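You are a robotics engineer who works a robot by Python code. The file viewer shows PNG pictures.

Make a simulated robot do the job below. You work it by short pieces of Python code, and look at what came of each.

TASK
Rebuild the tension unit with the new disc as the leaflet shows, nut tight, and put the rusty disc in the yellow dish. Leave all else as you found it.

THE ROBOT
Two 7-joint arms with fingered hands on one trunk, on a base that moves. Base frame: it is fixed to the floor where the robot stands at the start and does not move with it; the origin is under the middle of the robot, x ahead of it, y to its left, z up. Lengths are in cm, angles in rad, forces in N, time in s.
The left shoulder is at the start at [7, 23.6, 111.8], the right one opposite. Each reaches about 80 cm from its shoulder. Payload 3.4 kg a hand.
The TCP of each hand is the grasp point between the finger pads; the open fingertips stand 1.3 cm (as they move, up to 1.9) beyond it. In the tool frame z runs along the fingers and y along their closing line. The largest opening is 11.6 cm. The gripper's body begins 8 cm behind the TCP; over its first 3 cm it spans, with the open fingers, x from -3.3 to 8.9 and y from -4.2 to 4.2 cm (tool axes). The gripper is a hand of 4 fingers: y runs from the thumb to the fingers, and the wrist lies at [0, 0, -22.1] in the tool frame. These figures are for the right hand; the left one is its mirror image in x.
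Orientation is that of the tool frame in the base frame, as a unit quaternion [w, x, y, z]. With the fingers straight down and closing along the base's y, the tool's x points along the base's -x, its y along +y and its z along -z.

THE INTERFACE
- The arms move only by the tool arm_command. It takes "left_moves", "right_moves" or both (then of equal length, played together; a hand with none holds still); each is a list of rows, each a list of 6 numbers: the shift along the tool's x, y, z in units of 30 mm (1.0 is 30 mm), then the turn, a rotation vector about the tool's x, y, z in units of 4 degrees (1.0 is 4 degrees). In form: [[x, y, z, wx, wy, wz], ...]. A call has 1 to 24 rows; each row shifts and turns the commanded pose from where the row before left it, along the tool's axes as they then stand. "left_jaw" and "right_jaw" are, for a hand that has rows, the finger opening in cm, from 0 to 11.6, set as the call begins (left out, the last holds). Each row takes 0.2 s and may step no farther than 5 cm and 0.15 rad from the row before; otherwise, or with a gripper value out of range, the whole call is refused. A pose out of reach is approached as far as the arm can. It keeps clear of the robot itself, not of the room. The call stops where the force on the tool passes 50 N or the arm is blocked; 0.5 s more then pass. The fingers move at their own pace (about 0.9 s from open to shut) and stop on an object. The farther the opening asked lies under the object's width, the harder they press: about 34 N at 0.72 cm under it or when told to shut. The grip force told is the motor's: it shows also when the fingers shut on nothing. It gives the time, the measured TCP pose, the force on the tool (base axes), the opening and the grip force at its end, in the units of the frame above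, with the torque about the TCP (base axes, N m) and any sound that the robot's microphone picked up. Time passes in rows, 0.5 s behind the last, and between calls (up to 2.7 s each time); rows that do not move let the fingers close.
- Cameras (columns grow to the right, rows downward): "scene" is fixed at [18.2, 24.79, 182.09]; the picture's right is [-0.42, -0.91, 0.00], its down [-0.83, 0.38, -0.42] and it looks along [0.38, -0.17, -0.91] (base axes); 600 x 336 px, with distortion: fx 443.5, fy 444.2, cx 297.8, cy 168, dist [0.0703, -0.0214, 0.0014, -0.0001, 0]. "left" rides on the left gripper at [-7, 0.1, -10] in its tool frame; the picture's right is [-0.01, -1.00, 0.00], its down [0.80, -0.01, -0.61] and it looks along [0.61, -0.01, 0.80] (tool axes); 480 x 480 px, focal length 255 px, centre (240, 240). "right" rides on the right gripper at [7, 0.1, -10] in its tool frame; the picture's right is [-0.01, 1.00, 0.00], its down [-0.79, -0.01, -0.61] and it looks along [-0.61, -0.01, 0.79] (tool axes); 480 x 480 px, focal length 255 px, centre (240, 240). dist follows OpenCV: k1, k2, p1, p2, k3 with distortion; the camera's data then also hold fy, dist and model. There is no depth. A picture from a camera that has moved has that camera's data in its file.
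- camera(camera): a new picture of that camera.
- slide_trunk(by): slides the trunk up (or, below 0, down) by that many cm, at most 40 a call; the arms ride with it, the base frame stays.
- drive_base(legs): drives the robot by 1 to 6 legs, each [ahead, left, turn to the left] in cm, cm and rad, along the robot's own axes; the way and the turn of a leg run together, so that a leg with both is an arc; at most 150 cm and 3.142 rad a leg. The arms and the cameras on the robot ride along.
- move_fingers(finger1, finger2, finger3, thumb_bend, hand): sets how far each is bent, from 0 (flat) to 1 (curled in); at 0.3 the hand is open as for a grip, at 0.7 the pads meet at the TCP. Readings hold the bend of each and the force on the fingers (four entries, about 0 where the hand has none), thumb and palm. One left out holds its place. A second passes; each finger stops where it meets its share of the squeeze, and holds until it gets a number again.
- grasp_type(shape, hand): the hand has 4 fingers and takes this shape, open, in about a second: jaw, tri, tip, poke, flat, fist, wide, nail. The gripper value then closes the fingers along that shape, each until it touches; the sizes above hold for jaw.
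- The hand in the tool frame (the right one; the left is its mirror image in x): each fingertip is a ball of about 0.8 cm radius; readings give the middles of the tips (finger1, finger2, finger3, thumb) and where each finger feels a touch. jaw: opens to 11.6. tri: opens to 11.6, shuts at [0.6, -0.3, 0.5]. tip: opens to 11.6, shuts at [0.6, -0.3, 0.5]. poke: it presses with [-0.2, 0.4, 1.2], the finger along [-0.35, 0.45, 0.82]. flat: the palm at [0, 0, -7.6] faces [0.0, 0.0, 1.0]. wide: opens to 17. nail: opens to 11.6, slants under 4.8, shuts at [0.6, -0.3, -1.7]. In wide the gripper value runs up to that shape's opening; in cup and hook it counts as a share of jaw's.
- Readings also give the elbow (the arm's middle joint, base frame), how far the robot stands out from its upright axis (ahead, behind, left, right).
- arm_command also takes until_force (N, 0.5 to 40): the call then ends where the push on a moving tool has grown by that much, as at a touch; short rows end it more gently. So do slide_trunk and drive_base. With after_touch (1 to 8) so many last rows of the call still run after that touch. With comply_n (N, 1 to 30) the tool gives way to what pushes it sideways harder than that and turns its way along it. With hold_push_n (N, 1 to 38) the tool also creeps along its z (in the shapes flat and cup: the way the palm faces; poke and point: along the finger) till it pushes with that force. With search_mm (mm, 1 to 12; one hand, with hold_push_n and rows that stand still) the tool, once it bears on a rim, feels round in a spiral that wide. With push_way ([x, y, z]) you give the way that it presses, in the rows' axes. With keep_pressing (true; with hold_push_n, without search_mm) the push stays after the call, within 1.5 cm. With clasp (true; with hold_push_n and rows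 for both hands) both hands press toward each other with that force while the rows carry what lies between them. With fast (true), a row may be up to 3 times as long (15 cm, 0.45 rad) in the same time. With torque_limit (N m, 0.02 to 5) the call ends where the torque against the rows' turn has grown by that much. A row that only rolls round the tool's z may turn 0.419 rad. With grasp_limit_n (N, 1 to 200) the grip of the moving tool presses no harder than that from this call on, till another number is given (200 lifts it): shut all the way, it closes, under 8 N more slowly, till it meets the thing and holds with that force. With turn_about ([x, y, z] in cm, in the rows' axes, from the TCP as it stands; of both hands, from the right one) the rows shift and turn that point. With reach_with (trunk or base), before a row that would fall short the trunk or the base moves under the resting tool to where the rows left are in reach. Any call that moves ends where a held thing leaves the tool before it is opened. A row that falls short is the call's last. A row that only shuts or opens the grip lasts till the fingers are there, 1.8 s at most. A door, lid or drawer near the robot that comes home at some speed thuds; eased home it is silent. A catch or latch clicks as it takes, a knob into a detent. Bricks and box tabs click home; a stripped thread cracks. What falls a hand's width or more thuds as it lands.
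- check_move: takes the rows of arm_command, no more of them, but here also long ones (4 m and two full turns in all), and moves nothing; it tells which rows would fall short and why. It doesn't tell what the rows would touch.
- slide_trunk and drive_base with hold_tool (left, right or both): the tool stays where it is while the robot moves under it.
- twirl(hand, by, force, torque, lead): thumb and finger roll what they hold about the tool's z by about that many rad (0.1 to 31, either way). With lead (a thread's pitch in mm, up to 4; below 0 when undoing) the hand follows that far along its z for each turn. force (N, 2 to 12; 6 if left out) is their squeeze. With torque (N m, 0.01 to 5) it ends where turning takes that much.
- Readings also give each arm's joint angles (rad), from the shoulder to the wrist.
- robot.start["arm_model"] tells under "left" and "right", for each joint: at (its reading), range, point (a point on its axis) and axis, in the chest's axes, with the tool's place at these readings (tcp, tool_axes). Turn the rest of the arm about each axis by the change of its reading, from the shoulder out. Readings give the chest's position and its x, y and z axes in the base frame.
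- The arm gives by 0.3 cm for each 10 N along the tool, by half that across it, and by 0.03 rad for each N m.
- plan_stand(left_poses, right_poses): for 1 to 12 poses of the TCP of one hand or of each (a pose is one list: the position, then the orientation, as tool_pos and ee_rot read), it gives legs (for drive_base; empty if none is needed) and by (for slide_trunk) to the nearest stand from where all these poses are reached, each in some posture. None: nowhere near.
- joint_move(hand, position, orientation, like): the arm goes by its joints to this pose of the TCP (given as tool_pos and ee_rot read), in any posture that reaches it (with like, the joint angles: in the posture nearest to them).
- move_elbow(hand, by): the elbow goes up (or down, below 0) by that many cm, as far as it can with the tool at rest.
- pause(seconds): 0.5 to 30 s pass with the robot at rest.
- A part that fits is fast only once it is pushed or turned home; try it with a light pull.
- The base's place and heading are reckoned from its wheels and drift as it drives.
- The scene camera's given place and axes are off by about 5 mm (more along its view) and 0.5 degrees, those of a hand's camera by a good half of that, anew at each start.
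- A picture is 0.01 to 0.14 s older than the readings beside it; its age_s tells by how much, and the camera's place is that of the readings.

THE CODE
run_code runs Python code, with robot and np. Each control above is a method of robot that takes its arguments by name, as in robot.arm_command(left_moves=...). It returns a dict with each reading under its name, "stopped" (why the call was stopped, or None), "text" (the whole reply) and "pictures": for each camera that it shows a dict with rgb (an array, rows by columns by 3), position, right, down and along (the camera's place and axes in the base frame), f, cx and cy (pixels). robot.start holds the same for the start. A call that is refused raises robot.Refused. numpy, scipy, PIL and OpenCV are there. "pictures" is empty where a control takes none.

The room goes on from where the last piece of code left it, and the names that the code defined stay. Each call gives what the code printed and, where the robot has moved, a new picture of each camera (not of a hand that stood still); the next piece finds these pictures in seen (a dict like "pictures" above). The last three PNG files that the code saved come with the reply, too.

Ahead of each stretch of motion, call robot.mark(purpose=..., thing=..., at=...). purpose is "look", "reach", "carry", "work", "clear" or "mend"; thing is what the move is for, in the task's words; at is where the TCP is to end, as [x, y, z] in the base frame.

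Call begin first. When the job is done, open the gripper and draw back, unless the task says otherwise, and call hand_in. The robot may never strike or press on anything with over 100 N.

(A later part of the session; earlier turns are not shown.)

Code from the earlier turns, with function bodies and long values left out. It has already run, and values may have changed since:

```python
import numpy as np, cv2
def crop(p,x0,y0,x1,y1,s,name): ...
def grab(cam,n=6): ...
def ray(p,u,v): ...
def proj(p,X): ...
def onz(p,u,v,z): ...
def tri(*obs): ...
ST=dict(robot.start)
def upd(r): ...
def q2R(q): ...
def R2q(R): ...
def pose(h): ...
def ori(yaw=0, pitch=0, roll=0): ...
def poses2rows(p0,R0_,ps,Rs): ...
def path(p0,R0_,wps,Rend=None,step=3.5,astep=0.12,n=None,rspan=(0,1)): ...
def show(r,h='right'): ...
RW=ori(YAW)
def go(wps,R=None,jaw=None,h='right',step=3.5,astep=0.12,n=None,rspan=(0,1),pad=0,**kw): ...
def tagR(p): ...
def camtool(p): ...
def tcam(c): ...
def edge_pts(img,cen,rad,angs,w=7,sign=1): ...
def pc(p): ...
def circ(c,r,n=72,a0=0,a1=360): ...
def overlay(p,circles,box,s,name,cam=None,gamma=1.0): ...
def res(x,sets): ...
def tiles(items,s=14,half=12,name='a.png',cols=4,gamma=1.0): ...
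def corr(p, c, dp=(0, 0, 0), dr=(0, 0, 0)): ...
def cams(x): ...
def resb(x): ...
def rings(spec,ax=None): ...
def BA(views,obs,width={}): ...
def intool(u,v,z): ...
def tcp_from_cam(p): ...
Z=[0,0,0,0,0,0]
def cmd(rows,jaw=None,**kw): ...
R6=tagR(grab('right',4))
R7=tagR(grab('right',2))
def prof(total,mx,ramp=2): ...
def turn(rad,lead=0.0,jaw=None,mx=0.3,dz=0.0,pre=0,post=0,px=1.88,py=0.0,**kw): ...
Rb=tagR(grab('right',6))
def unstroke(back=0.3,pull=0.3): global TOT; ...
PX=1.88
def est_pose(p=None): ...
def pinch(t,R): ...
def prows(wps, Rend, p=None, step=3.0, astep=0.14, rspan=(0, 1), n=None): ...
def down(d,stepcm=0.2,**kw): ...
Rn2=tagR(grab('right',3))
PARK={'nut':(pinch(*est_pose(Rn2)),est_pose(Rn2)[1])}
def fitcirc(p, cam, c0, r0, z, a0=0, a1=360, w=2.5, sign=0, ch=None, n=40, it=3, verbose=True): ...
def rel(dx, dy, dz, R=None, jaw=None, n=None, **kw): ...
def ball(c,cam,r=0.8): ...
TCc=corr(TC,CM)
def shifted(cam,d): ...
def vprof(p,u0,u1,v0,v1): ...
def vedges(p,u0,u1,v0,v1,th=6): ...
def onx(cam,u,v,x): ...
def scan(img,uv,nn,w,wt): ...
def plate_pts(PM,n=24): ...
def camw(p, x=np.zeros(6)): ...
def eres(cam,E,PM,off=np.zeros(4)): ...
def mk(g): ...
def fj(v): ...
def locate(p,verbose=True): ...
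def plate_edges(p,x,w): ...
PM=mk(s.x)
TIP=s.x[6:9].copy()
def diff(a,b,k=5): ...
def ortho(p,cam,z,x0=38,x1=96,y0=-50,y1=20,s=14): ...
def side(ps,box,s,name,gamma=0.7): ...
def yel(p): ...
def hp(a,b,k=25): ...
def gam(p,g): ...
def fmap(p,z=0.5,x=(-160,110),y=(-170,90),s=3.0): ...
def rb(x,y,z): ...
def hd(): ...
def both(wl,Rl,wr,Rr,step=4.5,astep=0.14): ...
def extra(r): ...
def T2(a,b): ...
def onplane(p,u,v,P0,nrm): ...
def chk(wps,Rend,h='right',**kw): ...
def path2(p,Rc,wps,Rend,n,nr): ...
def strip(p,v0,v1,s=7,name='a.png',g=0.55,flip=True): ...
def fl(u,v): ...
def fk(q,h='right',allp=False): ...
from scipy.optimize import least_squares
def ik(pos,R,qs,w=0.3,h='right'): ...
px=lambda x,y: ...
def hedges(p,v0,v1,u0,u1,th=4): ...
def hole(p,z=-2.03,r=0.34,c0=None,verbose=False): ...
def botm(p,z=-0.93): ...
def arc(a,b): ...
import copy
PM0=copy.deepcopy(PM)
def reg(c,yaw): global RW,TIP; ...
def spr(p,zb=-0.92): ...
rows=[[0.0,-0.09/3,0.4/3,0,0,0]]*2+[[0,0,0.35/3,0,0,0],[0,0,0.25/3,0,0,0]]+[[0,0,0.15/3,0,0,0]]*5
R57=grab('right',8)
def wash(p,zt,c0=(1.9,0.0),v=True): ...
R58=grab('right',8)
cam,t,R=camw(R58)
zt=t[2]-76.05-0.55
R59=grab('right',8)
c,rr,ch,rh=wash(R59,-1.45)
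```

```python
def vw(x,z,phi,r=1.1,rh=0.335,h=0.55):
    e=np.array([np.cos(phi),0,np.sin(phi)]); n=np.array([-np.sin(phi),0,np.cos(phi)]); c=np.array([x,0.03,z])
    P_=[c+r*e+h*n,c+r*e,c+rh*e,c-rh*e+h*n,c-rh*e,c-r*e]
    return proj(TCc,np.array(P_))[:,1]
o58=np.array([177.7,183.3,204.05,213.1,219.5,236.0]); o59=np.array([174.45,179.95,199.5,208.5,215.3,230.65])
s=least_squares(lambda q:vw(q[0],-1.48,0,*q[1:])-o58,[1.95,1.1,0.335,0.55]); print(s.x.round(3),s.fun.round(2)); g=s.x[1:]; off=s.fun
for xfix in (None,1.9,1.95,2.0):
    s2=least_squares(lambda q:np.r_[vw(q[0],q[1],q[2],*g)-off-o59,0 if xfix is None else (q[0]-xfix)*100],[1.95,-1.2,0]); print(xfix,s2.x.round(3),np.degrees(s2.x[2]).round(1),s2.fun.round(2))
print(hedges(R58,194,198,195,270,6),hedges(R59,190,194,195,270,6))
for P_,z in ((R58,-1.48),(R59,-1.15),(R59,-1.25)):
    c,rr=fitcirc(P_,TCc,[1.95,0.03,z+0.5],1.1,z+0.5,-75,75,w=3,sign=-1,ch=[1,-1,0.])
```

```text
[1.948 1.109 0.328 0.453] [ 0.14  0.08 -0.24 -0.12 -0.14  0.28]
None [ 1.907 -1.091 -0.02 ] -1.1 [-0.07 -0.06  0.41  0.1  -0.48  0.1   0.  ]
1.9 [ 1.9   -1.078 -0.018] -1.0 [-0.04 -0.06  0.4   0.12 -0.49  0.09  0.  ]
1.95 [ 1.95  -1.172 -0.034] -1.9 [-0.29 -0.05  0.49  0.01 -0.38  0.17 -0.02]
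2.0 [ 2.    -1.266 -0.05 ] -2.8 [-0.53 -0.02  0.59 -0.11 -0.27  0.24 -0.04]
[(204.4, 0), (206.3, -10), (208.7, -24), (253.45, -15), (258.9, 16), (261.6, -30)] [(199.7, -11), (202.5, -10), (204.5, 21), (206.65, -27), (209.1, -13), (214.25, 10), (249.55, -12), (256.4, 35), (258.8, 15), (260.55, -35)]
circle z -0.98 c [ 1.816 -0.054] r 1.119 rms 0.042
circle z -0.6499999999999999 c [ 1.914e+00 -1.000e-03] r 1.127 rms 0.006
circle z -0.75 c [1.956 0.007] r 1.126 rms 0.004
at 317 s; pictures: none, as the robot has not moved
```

```python
P0=pinch(*est_pose(R59))
rows=prows([[P0[0]-1.2,P0[1]-5,77.3],[51.0,-12.5,78.6]],RW,p=R59,step=2.0); print(len(rows))
r=cmd(rows); print(ST['right_fingertips'],ST.get('right_touch'))
R60=grab('right',8); tagR(R60)
print(vedges(R59,229,236,170,245,18)); print(vedges(R60,229,236,170,245,18))
tiles([(R59,232,210,'lift'),(R60,232,210,'half way')],s=8,half=45,name='a.png',cols=2,gamma=0.6)
```

```text
8
t 319.5 stopped None pos [52.6, -11.26, 78.55] q [0.0, -0.301, 0.954, -0.001] F [-0.3, -0.3, -0.4] T [-0.01, 0.03, 0.01] w 0.85 gf 4.5 ff [2.8, 0.1, 0.1, 0.1, 2.6, 0.0]
    ["right joints allow a turn about the tool's z of: [1.047, -5.236]"]
[[1.81, 1.38, -1.72], [-1.85, 0.64, -1.81], [-1.97, -0.6, -1.85], [1.99, -1.4, -1.85]] [[1.81, 1.21, -0.91], None, None, [1.94, -1.12, -0.98]]
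[(180.7, -52), (208.5, -69), (215.3, 28), (230.65, 66)]
[(173.7, -29), (180.55, -72), (199.4, 67), (208.35, -76), (230.4, 197)]
at 320 s; pictures: scene, right, a.png
```

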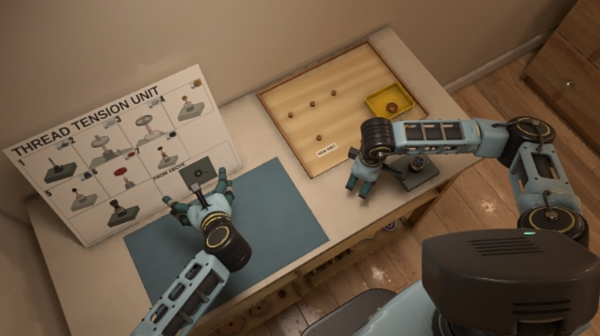

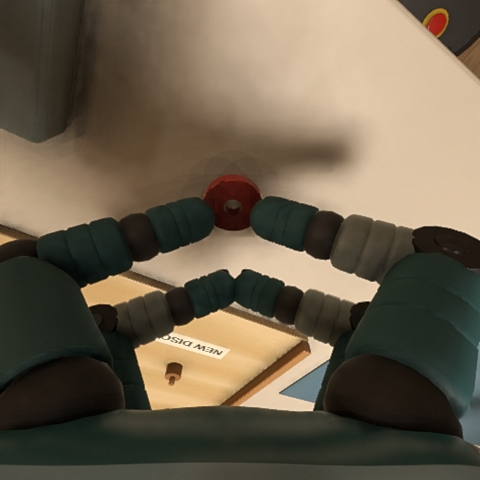

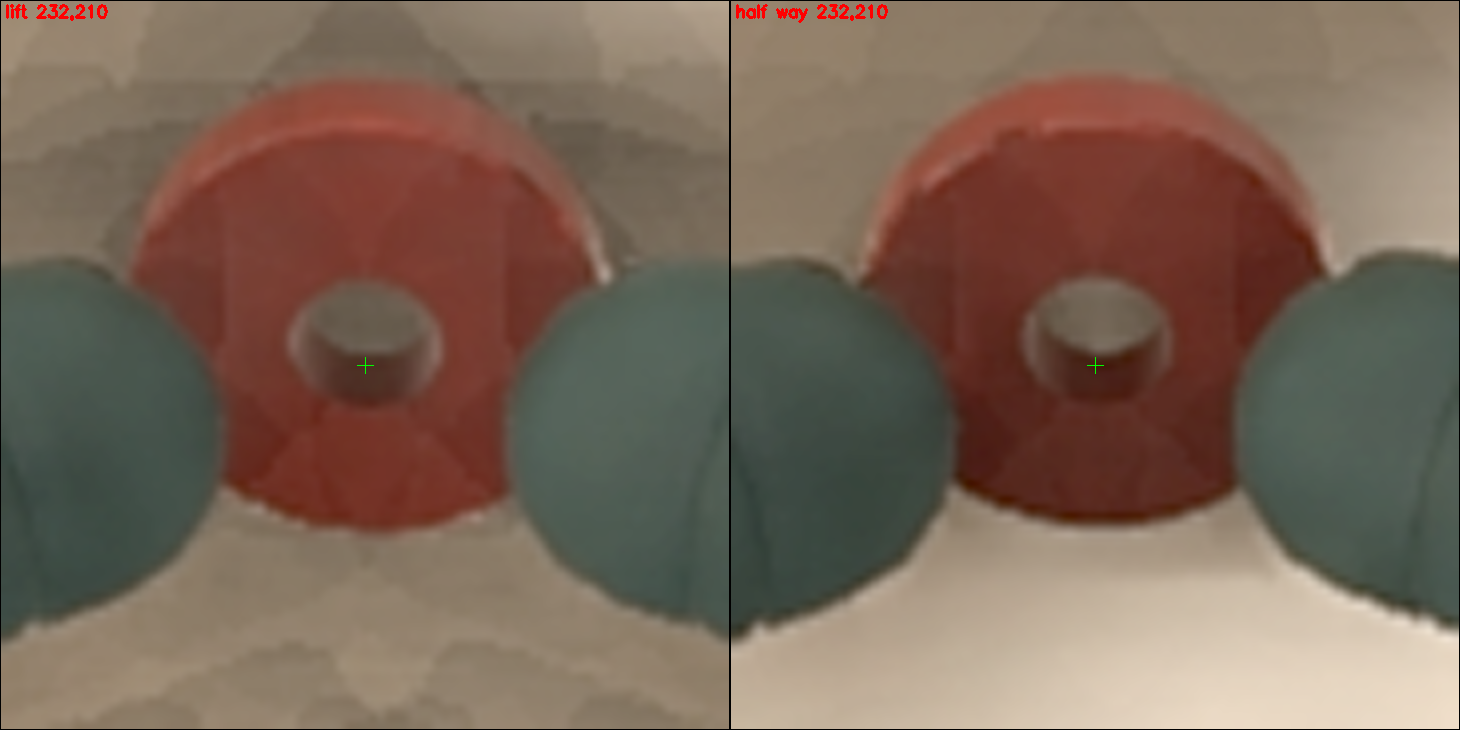

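```python
P0=pinch(*est_pose(R60)); HW=np.array([1.93,0.01])
E_=TIP[:2]-RW.apply([HW[0]-PX,HW[1],0])[:2]+RW.apply([-0.1,0.05,0])[:2]
wps=[[P0[0]-0.3,P0[1]-2.5,83],[E_[0]+0.3,E_[1]+5.5,86.1],[E_[0]+0.05,E_[1]+1.2,86.2],[E_[0],E_[1]+0.05,85.6]]
rows=prows(wps,RW,p=R60,step=2.1); print(len(rows))
r=cmd(rows); print(ST['right_fingertips'],ST.get('right_touch'))
R61=grab('right',8); tagR(R61)
print(vedges(R61,229,236,170,245,18))
T,ax,cam,t,R=locate(R61)
c,rr=fitcirc(R61,TCc,[1.93,0.01,-0.62],1.12,-0.62,-75,75,w=3,sign=-1,ch=[1,-1,0.])
overlay(R61,[circ(TIP,0.19)],(170,110,300,255),8,'a.png',cam=cam,gamma=0.7)
```

```text
12
t 322.4 stopped None pos [51.6, -23.96, 85.51] q [0.001, -0.301, 0.954, 0.0] F [-0.8, 0.1, 0.7] T [0.03, -0.01, 0.0] w 0.84 gf 5.0 ff [2.9, 0.1, 0.1, 0.0, 2.8, 0.0]
    ["right joints allow a turn about the tool's z of: [1.047, -4.887]"]
[[1.81, 1.38, -1.72], [-1.85, 0.64, -1.81], [-1.97, -0.6, -1.85], [1.99, -1.4, -1.85]] [[1.89, 1.11, -0.99], None, None, [1.99, -1.15, -1.01]]
[(170.5, 56), (173.55, 54), (175.6, -96), (200.45, 208), (203.4, 49), (207.1, 39), (208.7, -317), (210.75, 40), (215.5, 35), (228.25, -44), (230.35, 323)]
edges [36, 3, 36, 27] corr [ 0.03   0.013  0.036  0.    -0.    -0.   ] tcp [ 51.72 -23.97  85.57] tip in tool [1.952 0.149 0.077] axis [7.0e-04 1.3e-03 1.0e+00]
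circle z -0.62 c [1.847 0.012] r 1.142 rms 0.006
at 322 s; pictures: scene, right, a.png
```

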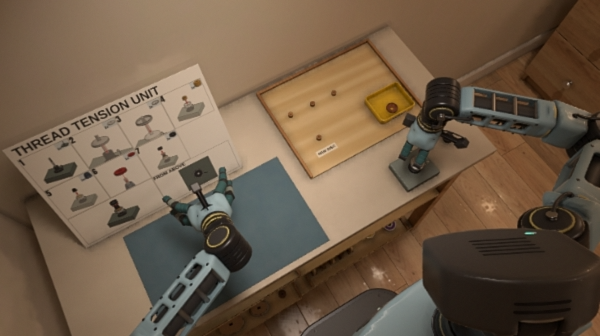

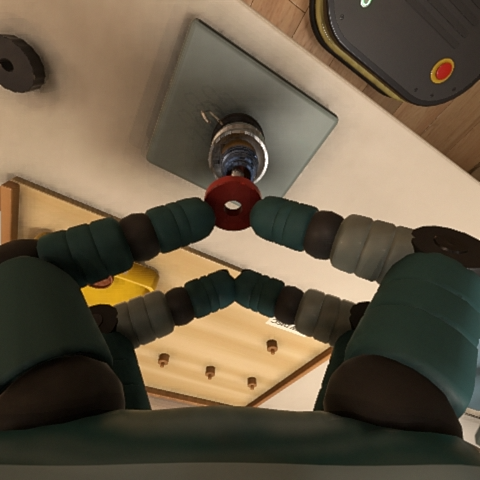

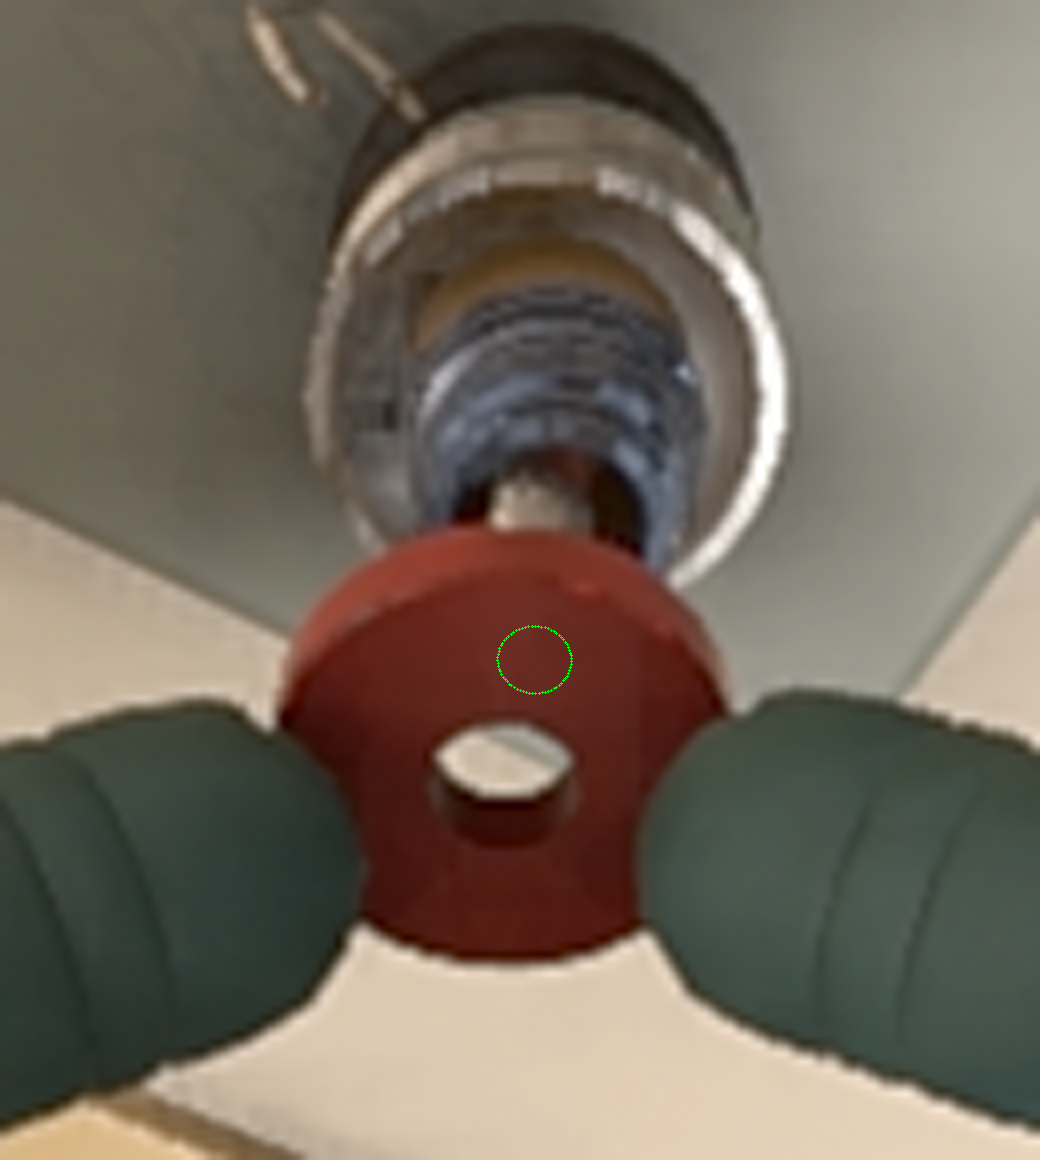

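```python
r=rel(0.015,0.095,0.35,n=2)
R62=grab('right',8); tagR(R62)
print(vedges(R62,229,236,170,245,40))
T,ax,cam,t,R=locate(R62)
print(hedges(R62,203,207,220,246,20), intool(232.7,207.7,-1.13))
overlay(R62,[circ(TIP,0.19)],(190,150,280,240),11,'a.png',cam=cam,gamma=0.7)
```

```text
t 323.1 stopped None pos [51.5, -23.91, 85.2] q [0.0, -0.301, 0.954, -0.001] F [0.4, -0.5, 0.4] T [0.01, 0.01, -0.02] w 0.84 gf 5.0 ff [2.9, 0.0, 0.1, 0.0, 2.8, 0.0]
    ["right joints allow a turn about the tool's z of: [1.047, -4.887]"]
[(201.9, 129), (207.0, 78), (208.7, -293), (230.35, 312)]
edges [36, 5, 36, 25] corr [ 0.008 -0.01   0.031 -0.    -0.    -0.   ] tcp [ 51.61 -23.97  85.19] tip in tool [ 1.856  0.091 -0.297] axis [-9.0e-04  2.7e-03  1.0e+00]
[(225.0, 174), (227.7, -63), (237.35, 38), (240.35, -164)] [ 1.9137407   0.02562163 -1.13      ]
at 323 s; pictures: scene, right, a.png
```

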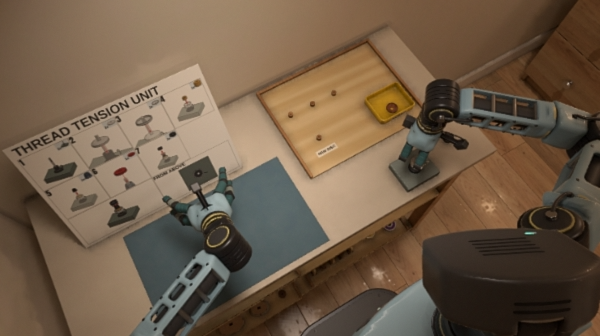

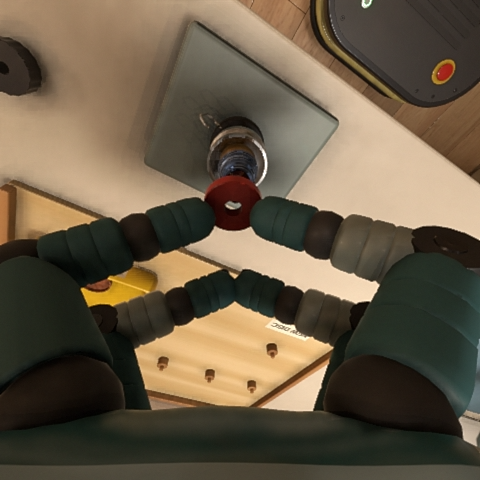

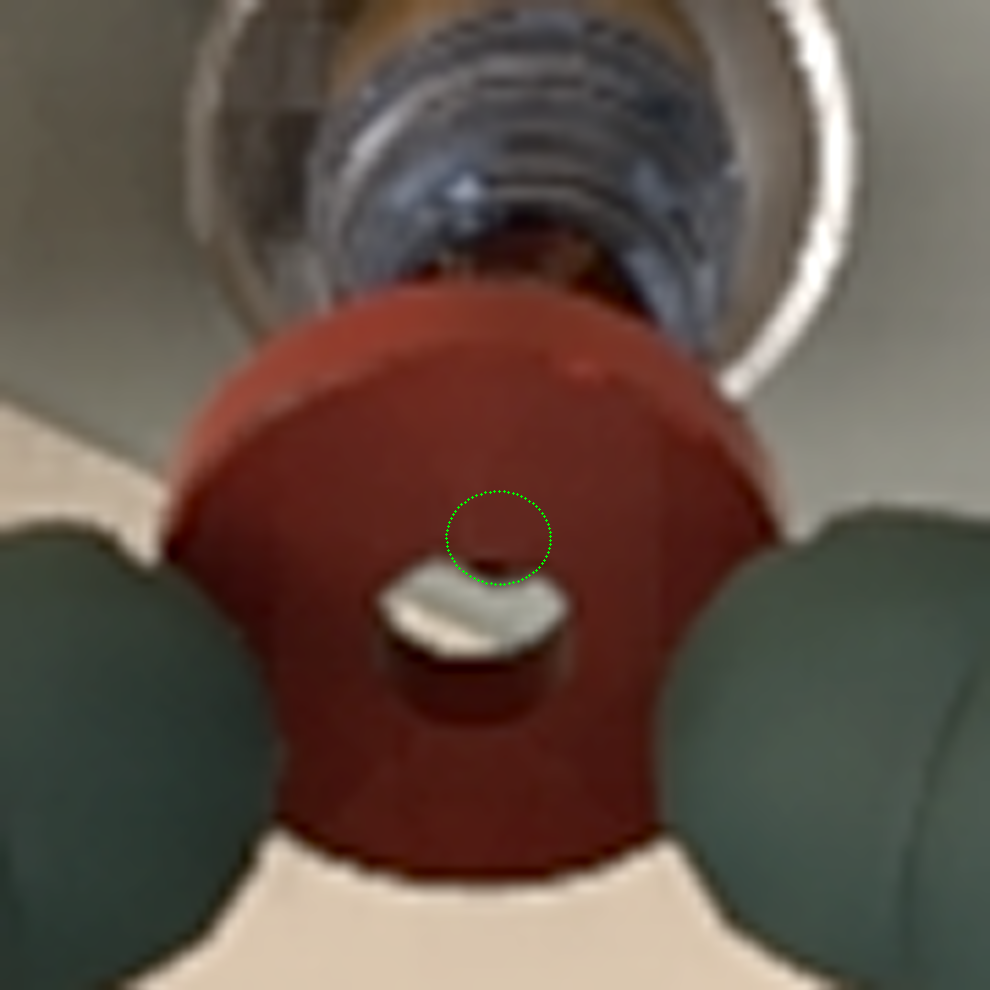

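```python
rows=[[-0.01/3,0.03/3,0.08/3,0,0,0]]*2+[[0,0,0.14/3,0,0,0]]*5
r=cmd(rows,until_force=2.2)
R63=grab('right',8); tagR(R63)
T,ax,cam,t,R=locate(R63)
overlay(R63,[circ(TIP,0.19)],(190,150,280,240),11,'a.png',cam=cam,gamma=0.7)
```

```text
t 324.9 stopped None pos [51.57, -23.63, 84.35] q [0.0, -0.301, 0.954, 0.0] F [0.0, -1.1, 0.2] T [0.0, 0.01, 0.0] w 0.84 gf 4.5 ff [2.7, 0.1, 0.0, 0.0, 3.4, 0.0]
    ["right joints allow a turn about the tool's z of: [1.047, -4.887]"]
edges [36, 0, 36, 24] corr [ 0.021 -0.064  0.031 -0.    -0.     0.   ] tcp [ 51.65 -23.8   84.38] tip in tool [ 1.986 -0.033 -1.105] axis [-1.2e-03  5.0e-04  1.0e+00]
at 325 s; pictures: scene, right, a.png
```

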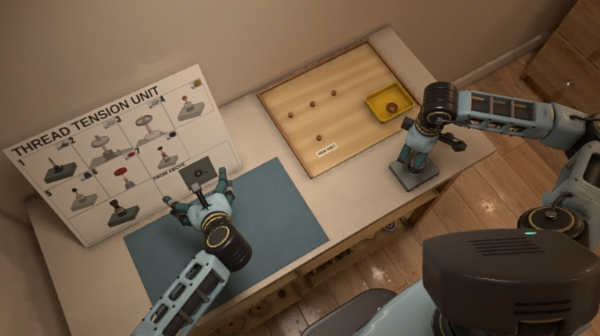

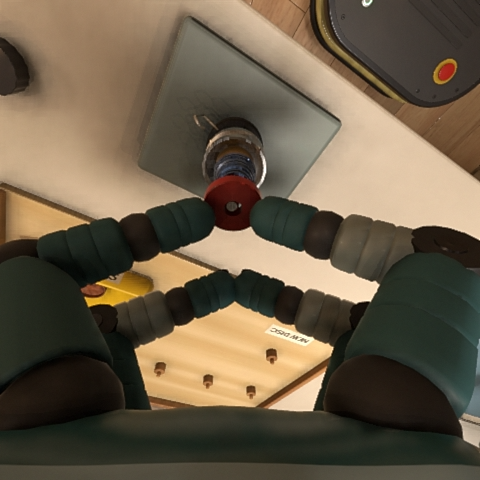

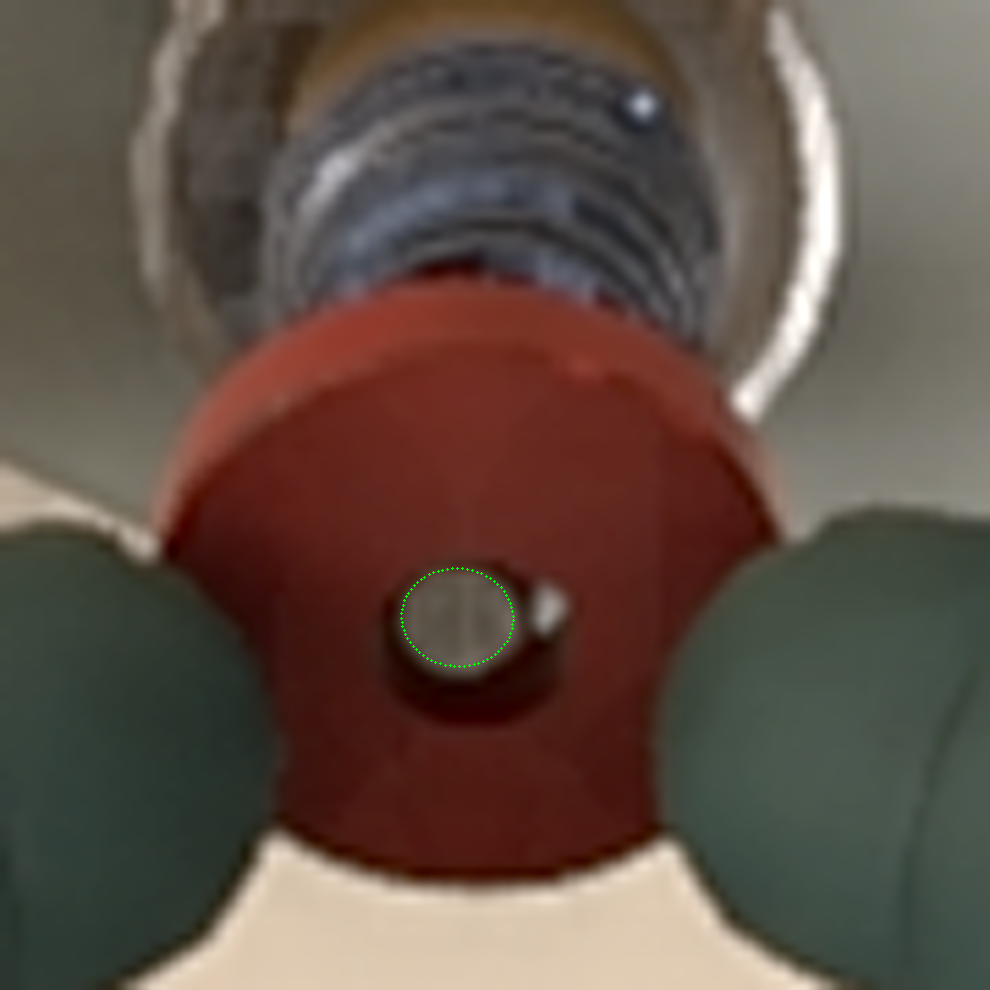

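```python
rows=[[0.012/3,-0.02/3,0.2/3,0,0,0]]+[[0,0,0.2/3,0,0,0]]*3+[[0,0,0.13/3,0,0,0]]*3
r=cmd(rows,until_force=2.2)
R64=grab('right',6); tagR(R64)
if ST['right_tool_pos'][2]<83.75:
    robot.mark(purpose='clear',thing='red washer',at=[51.6,-23.8,87])
    r=cmd([Z],jaw=3.6)
R65=grab('right',8); tagR(R65)
T,ax,cam,t,R=locate(R65)
for z in (84.3,84.4,84.5): c,rr=fitcirc(R65,cam,TIP,1.1,z,[-60,100],[140,250],w=3,sign=-1,ch=[1,-1,0.]) 
tiles([(R64,232,205,'down'),(R65,232,205,'open')],s=6,half=64,name='a.png',cols=2,gamma=0.6)
```

```text
t 327.2 stopped stopped in row 7 (right hand): the force on the tool changed by as much as was asked; the commanded pose now lies on the row's line, as far along as the tool got pos [51.6, -23.7, 83.32] q [0.0, -0.301, 0.954, -0.001] F [-0.1, 0.0, 1.3] T [-0.02, 0.01, 0.0] w 0.84 gf 4.5 ff [3.4, 0.1, 0.0, 0.0, 3.6, 0.0]
    ["right joints allow a turn about the tool's z of: [1.047, -4.887]", "stopped in row 7 (right hand): the force on the tool changed by as much as was asked; the commanded pose now lies on the row's line, as far along as the tool got"]
t 328.5 stopped None pos [51.56, -23.74, 83.31] q [0.0, -0.301, 0.954, -0.001] F [-0.6, 0.4, -0.3] T [0.0, -0.03, 0.0] w 3.49 gf 0.0 ff [0.1, 0.1, 0.0, 0.0, 0.1, 0.0]
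    ["right joints allow a turn about the tool's z of: [1.047, -4.887]"]
edges [36, 9, 36, 23] corr [-0.056 -0.048  0.036 -0.     0.    -0.   ] tcp [ 51.57 -23.87  83.33] tip in tool [ 1.886 -0.025 -2.162] axis [-3.0e-04  1.8e-03  1.0e+00]
circle z 84.3 c [ 50.013 -24.93 ] r 1.177 rms 0.033
circle z 84.4 c [ 49.964 -24.959] r 1.164 rms 0.032
circle z 84.5 c [ 49.914 -24.988] r 1.15 rms 0.031
at 329 s; pictures: scene, right, a.png
```

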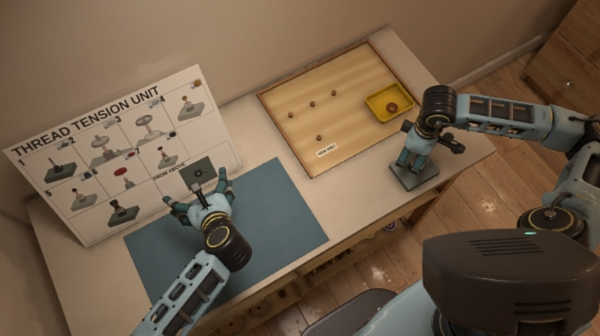

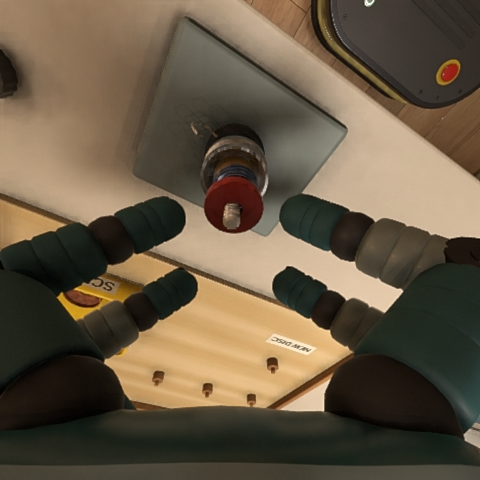

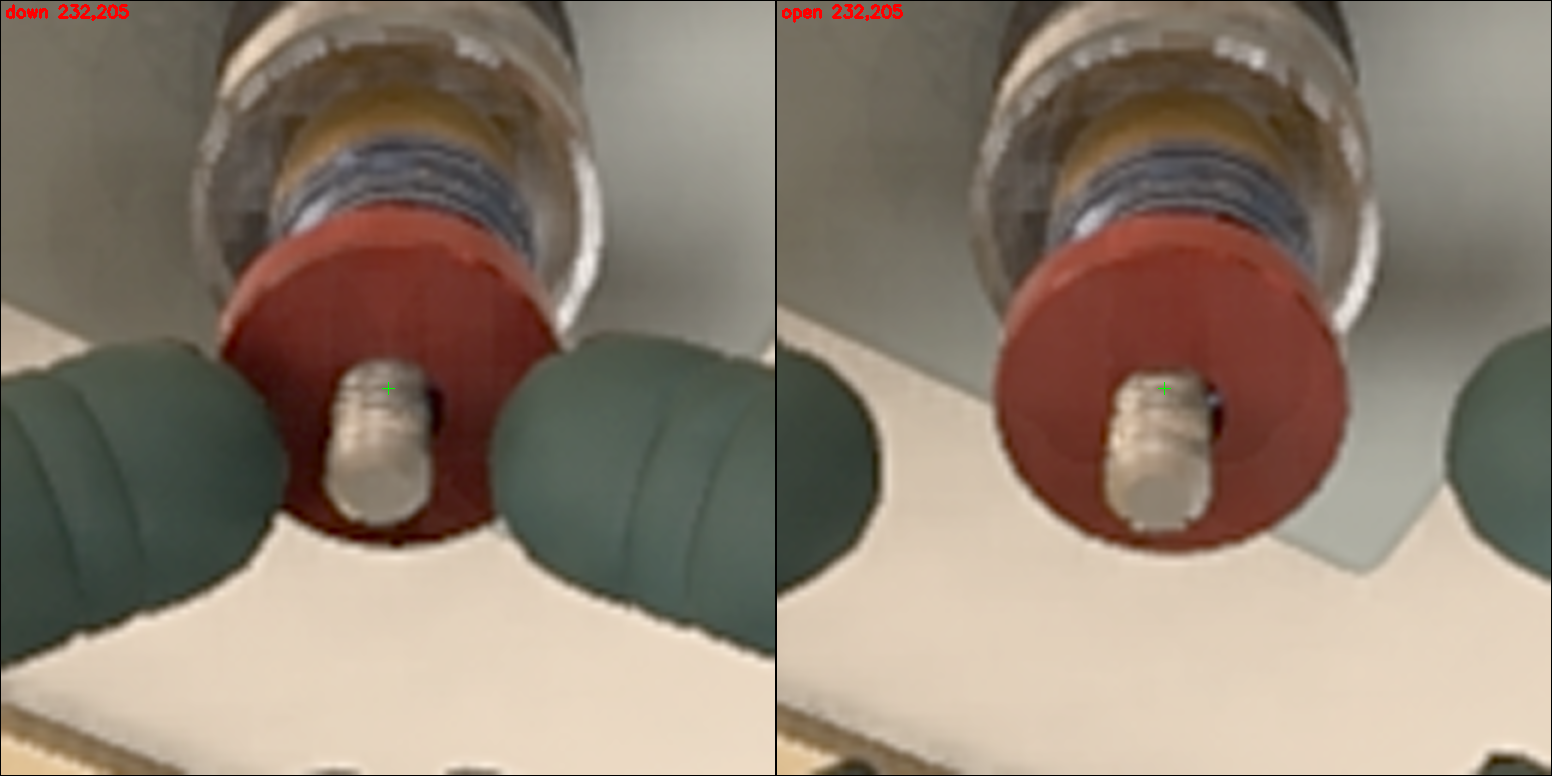

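```python
def yawof(R): v=R.apply([-1,0,0]); return np.degrees(np.arctan2(v[1],v[0]))%360
its=[]
for k in ('R4','R5','R6','R7','R8','R9','R9b','Ra','Rb','Rn','Rn2','Rw'):
    p=globals()[k]; t_,R_=tcp_from_cam(p); print(k,t_.round(2),round(yawof(R_),1),pinch(t_,R_).round(2),p.get('tips',[None])[0]); its.append((p,233,190,k))
tiles(its,s=2.6 and 3,half=66,name='a.png',cols=4,gamma=0.6)
```

```text
R4 [ 49.19 -22.51  86.47] 36.3 [ 47.67 -23.63  86.47] [1.84 2.07 0.51]
R5 [ 49.26 -22.59  86.06] 36.1 [ 47.74 -23.7   86.07] [1.94 0.57 0.39]
R6 [ 50.73 -21.5   85.95] 36.1 [ 49.21 -22.61  85.96] [1.83 2.63 0.42]
R7 [ 50.84 -21.52  86.08] 36.2 [ 49.32 -22.63  86.08] [1.9  1.93 0.4 ]
R8 [ 49.93 -20.74  86.17] 70.7 [ 49.3  -22.51  86.17] [1.9  1.93 0.4 ]
R9 [ 50.29 -24.15  86.21] 305.4 [ 49.2  -22.62  86.2 ] [1.9  1.93 0.4 ]
R9b [ 50.29 -24.15  86.21] 305.4 [ 49.2  -22.62  86.2 ] [1.9  1.93 0.4 ]
Ra [ 50.95 -23.48  86.21] 336.0 [ 49.24 -22.72  86.22] [1.9  2.59 0.55]
Rb [ 49.96 -24.24  86.25] 296.7 [ 49.11 -22.56  86.24] [1.89 1.96 0.5 ]
Rn [ 52.12 -34.57  78.5 ] 170.2 [ 53.97 -34.89  78.5 ] [1.86 2.02 0.46]
Rn2 [ 52.2  -34.61  77.8 ] 170.2 [ 54.05 -34.93  77.8 ] [1.86 2.02 0.46]
Rw [ 50.84 -21.51  87.61] 35.9 [ 49.31 -22.61  87.61] [1.88 2.54 0.48]
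at 329 s; pictures: a.png
```

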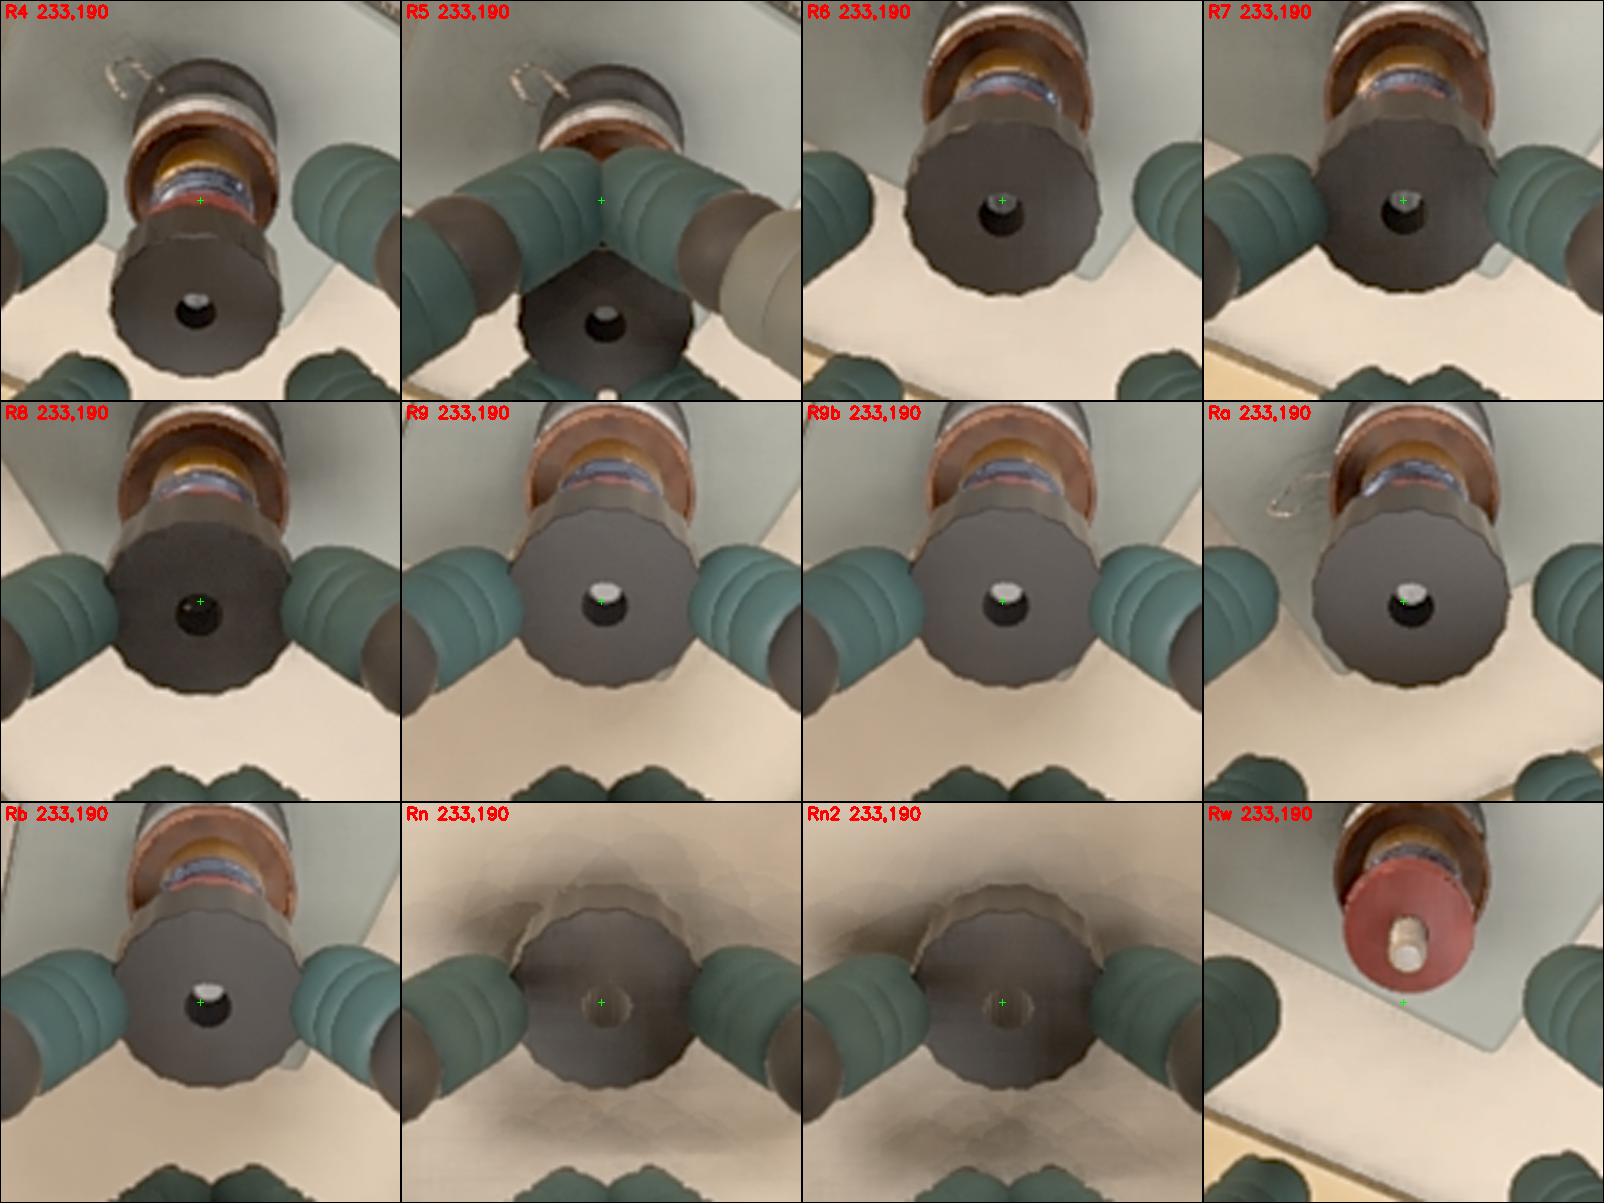

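```python
P0=pinch(*est_pose(R65)); S_=PARK['nut'][0]
wps=[[P0[0],P0[1],85.4],[P0[0]+0.8,P0[1]-2.2,86.4],[S_[0]-0.8,S_[1]+2.5,84.8],[S_[0],S_[1],82.5]]
rows=prows(wps,RW,p=R65,step=2.8); print(len(rows))
robot.mark(purpose='reach',thing='nut',at=list(np.r_[S_[:2],77.6]-RW.apply([PX,0,0])))
r=cmd(rows)
r=upd(robot.grasp_type(shape='tip',hand='right')); show(r)
r=cmd([[0,0,d/3,0,0,0] for d in (0.4,0.8,0.9,0.7,0.3)],jaw=4.2); print(ST['right_fingertips'])
R66=grab('right',8); tagR(R66)
cam,t,R=camw(R66); print(t)
crop(gam(R66,0.6),165,110,305,240,8,'a.png')
```

```text
9
t 330.9 stopped None pos [56.03, -36.38, 82.5] q [0.0, -0.302, 0.953, 0.002] F [-1.5, 0.5, 0.2] T [-0.03, 0.0, 0.02] w 3.55 gf 0.1 ff [0.0, 0.1, 0.0, 0.1, 0.0, 0.0]
    ["right joints allow a turn about the tool's z of: [1.396, -4.363]"]
t 331.8 stopped None pos [56.06, -36.38, 82.5] q [0.0, -0.302, 0.953, 0.002] F [-0.3, -0.7, 0.0] T [0.01, 0.0, 0.0] w 11.37 gf 0.2 ff [0.1, 0.0, 0.0, 0.1, 0.1, 0.0]
t 333.5 stopped None pos [56.06, -36.17, 79.35] q [0.0, -0.302, 0.953, 0.002] F [-0.5, -0.1, -0.1] T [-0.01, 0.0, 0.0] w 3.92 gf 0.0 ff [0.1, 0.0, 0.1, 0.1, 0.0, 0.0]
    ["right joints allow a turn about the tool's z of: [1.571, -4.363]"]
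[[1.91, 2.68, 0.4], [-1.86, 2.74, 0.34], [-1.89, -2.74, 0.38], [1.91, -2.86, 0.32]]
[ 56.08924632 -36.25174251  79.32087478]
at 333 s; pictures: scene, right, a.png
```

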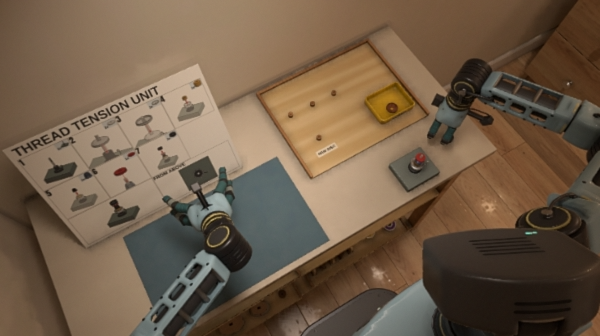

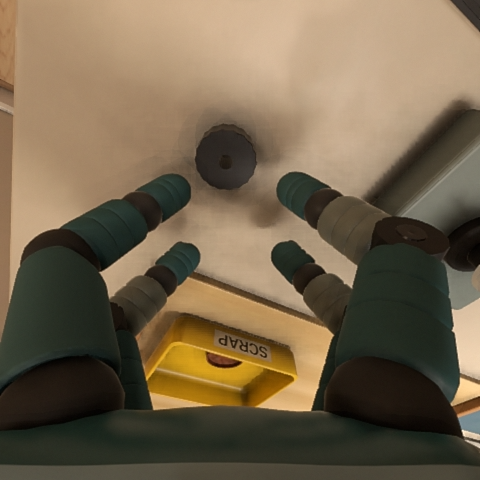

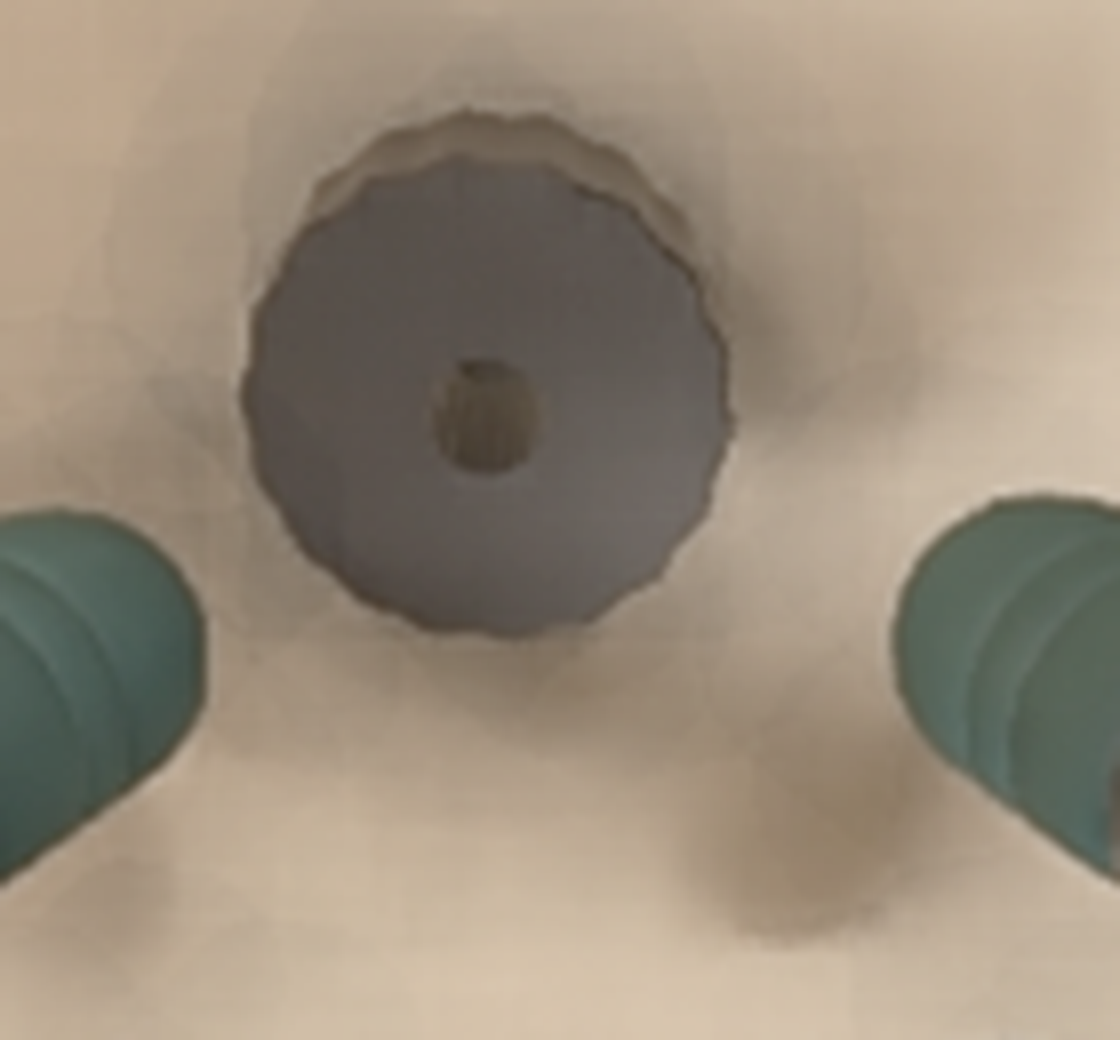

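```python
def nutfit(p,z,uv,verbose=True):
    c0=intool(uv[0],uv[1],z)
    ch,rh=fitcirc(p,TCc,c0,0.32,z,0,360,w=2,verbose=False)
    c,rr=fitcirc(p,TCc,ch,1.35,z,[-40,115],[40,245],w=2.5,verbose=False,n=60)
    if verbose: print('z',round(z,2),'hole',ch[:2].round(3),round(rh,3),'outer',c[:2].round(3),round(rr,3))
    return ch,rh,c,rr
for z in (1.6,1.7,1.8): nutfit(R66,z,(225.4,161.6))
for P_,uv in ((R6,(232.7,195)),(Rn2,(234.5,191.3)),(Rb,(235,191))):
    for z in (0.0,0.2): nutfit(P_,z,uv)
T6=locate(R6)[0] if False else None
old=(copy.deepcopy(PM),TIP.copy()); reg(PM0['c'],PM0['yaw']); T6=locate(R6)[0]; T7=locate(R7)[0]; reg(old[0]['c'],old[0]['yaw']); print(TIP)
```

```text
z 1.6 hole [ 2.66  -0.344] 0.31 outer [ 2.68  -0.338] 1.351
z 1.7 hole [ 2.623 -0.351] 0.313 outer [ 2.643 -0.344] 1.363
z 1.8 hole [ 2.585 -0.357] 0.316 outer [ 2.606 -0.35 ] 1.375
z 0.0 hole [ 1.853e+00 -1.000e-03] 0.325 outer [1.86 0.02] 1.332
z 0.2 hole [ 1.75  -0.008] 0.332 outer [1.757 0.013] 1.361
z 0.0 hole [1.995 0.136] 0.309 outer [2.015 0.09 ] 1.336
z 0.2 hole [1.895 0.136] 0.311 outer [1.915 0.085] 1.364
z 0.0 hole [2.019 0.119] 0.32 outer [2.033 0.131] 1.331
z 0.2 hole [1.918 0.114] 0.327 outer [1.934 0.126] 1.359
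edges [36, 3, 36, 22] corr [ 0.04  -0.041  0.027 -0.    -0.     0.   ] tcp [ 50.75 -21.47  86.01] tip in tool [1.808 0.02  0.525] axis [-0.0039  0.001   1.    ]
edges [36, 2, 36, 21] corr [-0.003 -0.019 -0.022 -0.    -0.    -0.   ] tcp [ 50.79 -21.46  86.01] tip in tool [1.843 0.035 0.523] axis [2.e-04 6.e-04 1.e+00]
[ 50.03969353 -24.96374783  85.4900611 ]
at 333 s; pictures: none, as the robot has not moved
```

```python
d=np.array([0.74,-0.35,1.72])
s=np.array([[0,0,0],[0.3,0.3,0.1],[0.72,0.72,0.35],[0.93,0.93,0.65],[0.96,0.96,0.88],[0.96,0.96,1]])
r=cmd([list(q*d/3)+[0,0,0] for q in np.diff(s,axis=0)],jaw=3.9)
R67=grab('right',8); tagR(R67); cam,t,R=camw(R67); zt=t[2]-77.74; print(t,zt)
ch,rh,c,rr=nutfit(R67,zt,proj(TCc,[1.9,0,zt])[0])
overlay(R67,[circ(c,rr),circ(ch,rh)],(165,130,305,250),8,'a.png',cam=TCc,gamma=0.6)
```

```text
t 335.1 stopped None pos [55.63, -37.04, 77.73] q [0.0, -0.302, 0.953, 0.002] F [0.8, 0.0, -0.1] T [-0.03, 0.02, 0.0] w 3.9 gf 0.0 ff [0.0, 0.1, 0.1, 0.0, 0.0, 0.0]
    ["right joints allow a turn about the tool's z of: [1.571, -4.363]"]
[ 55.62627876 -37.07487395  77.74688341] 0.006883408000348368
z 0.01 hole [1.931 0.086] 0.3 outer [1.954 0.088] 1.344
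at 335 s; pictures: scene, right, a.png
```

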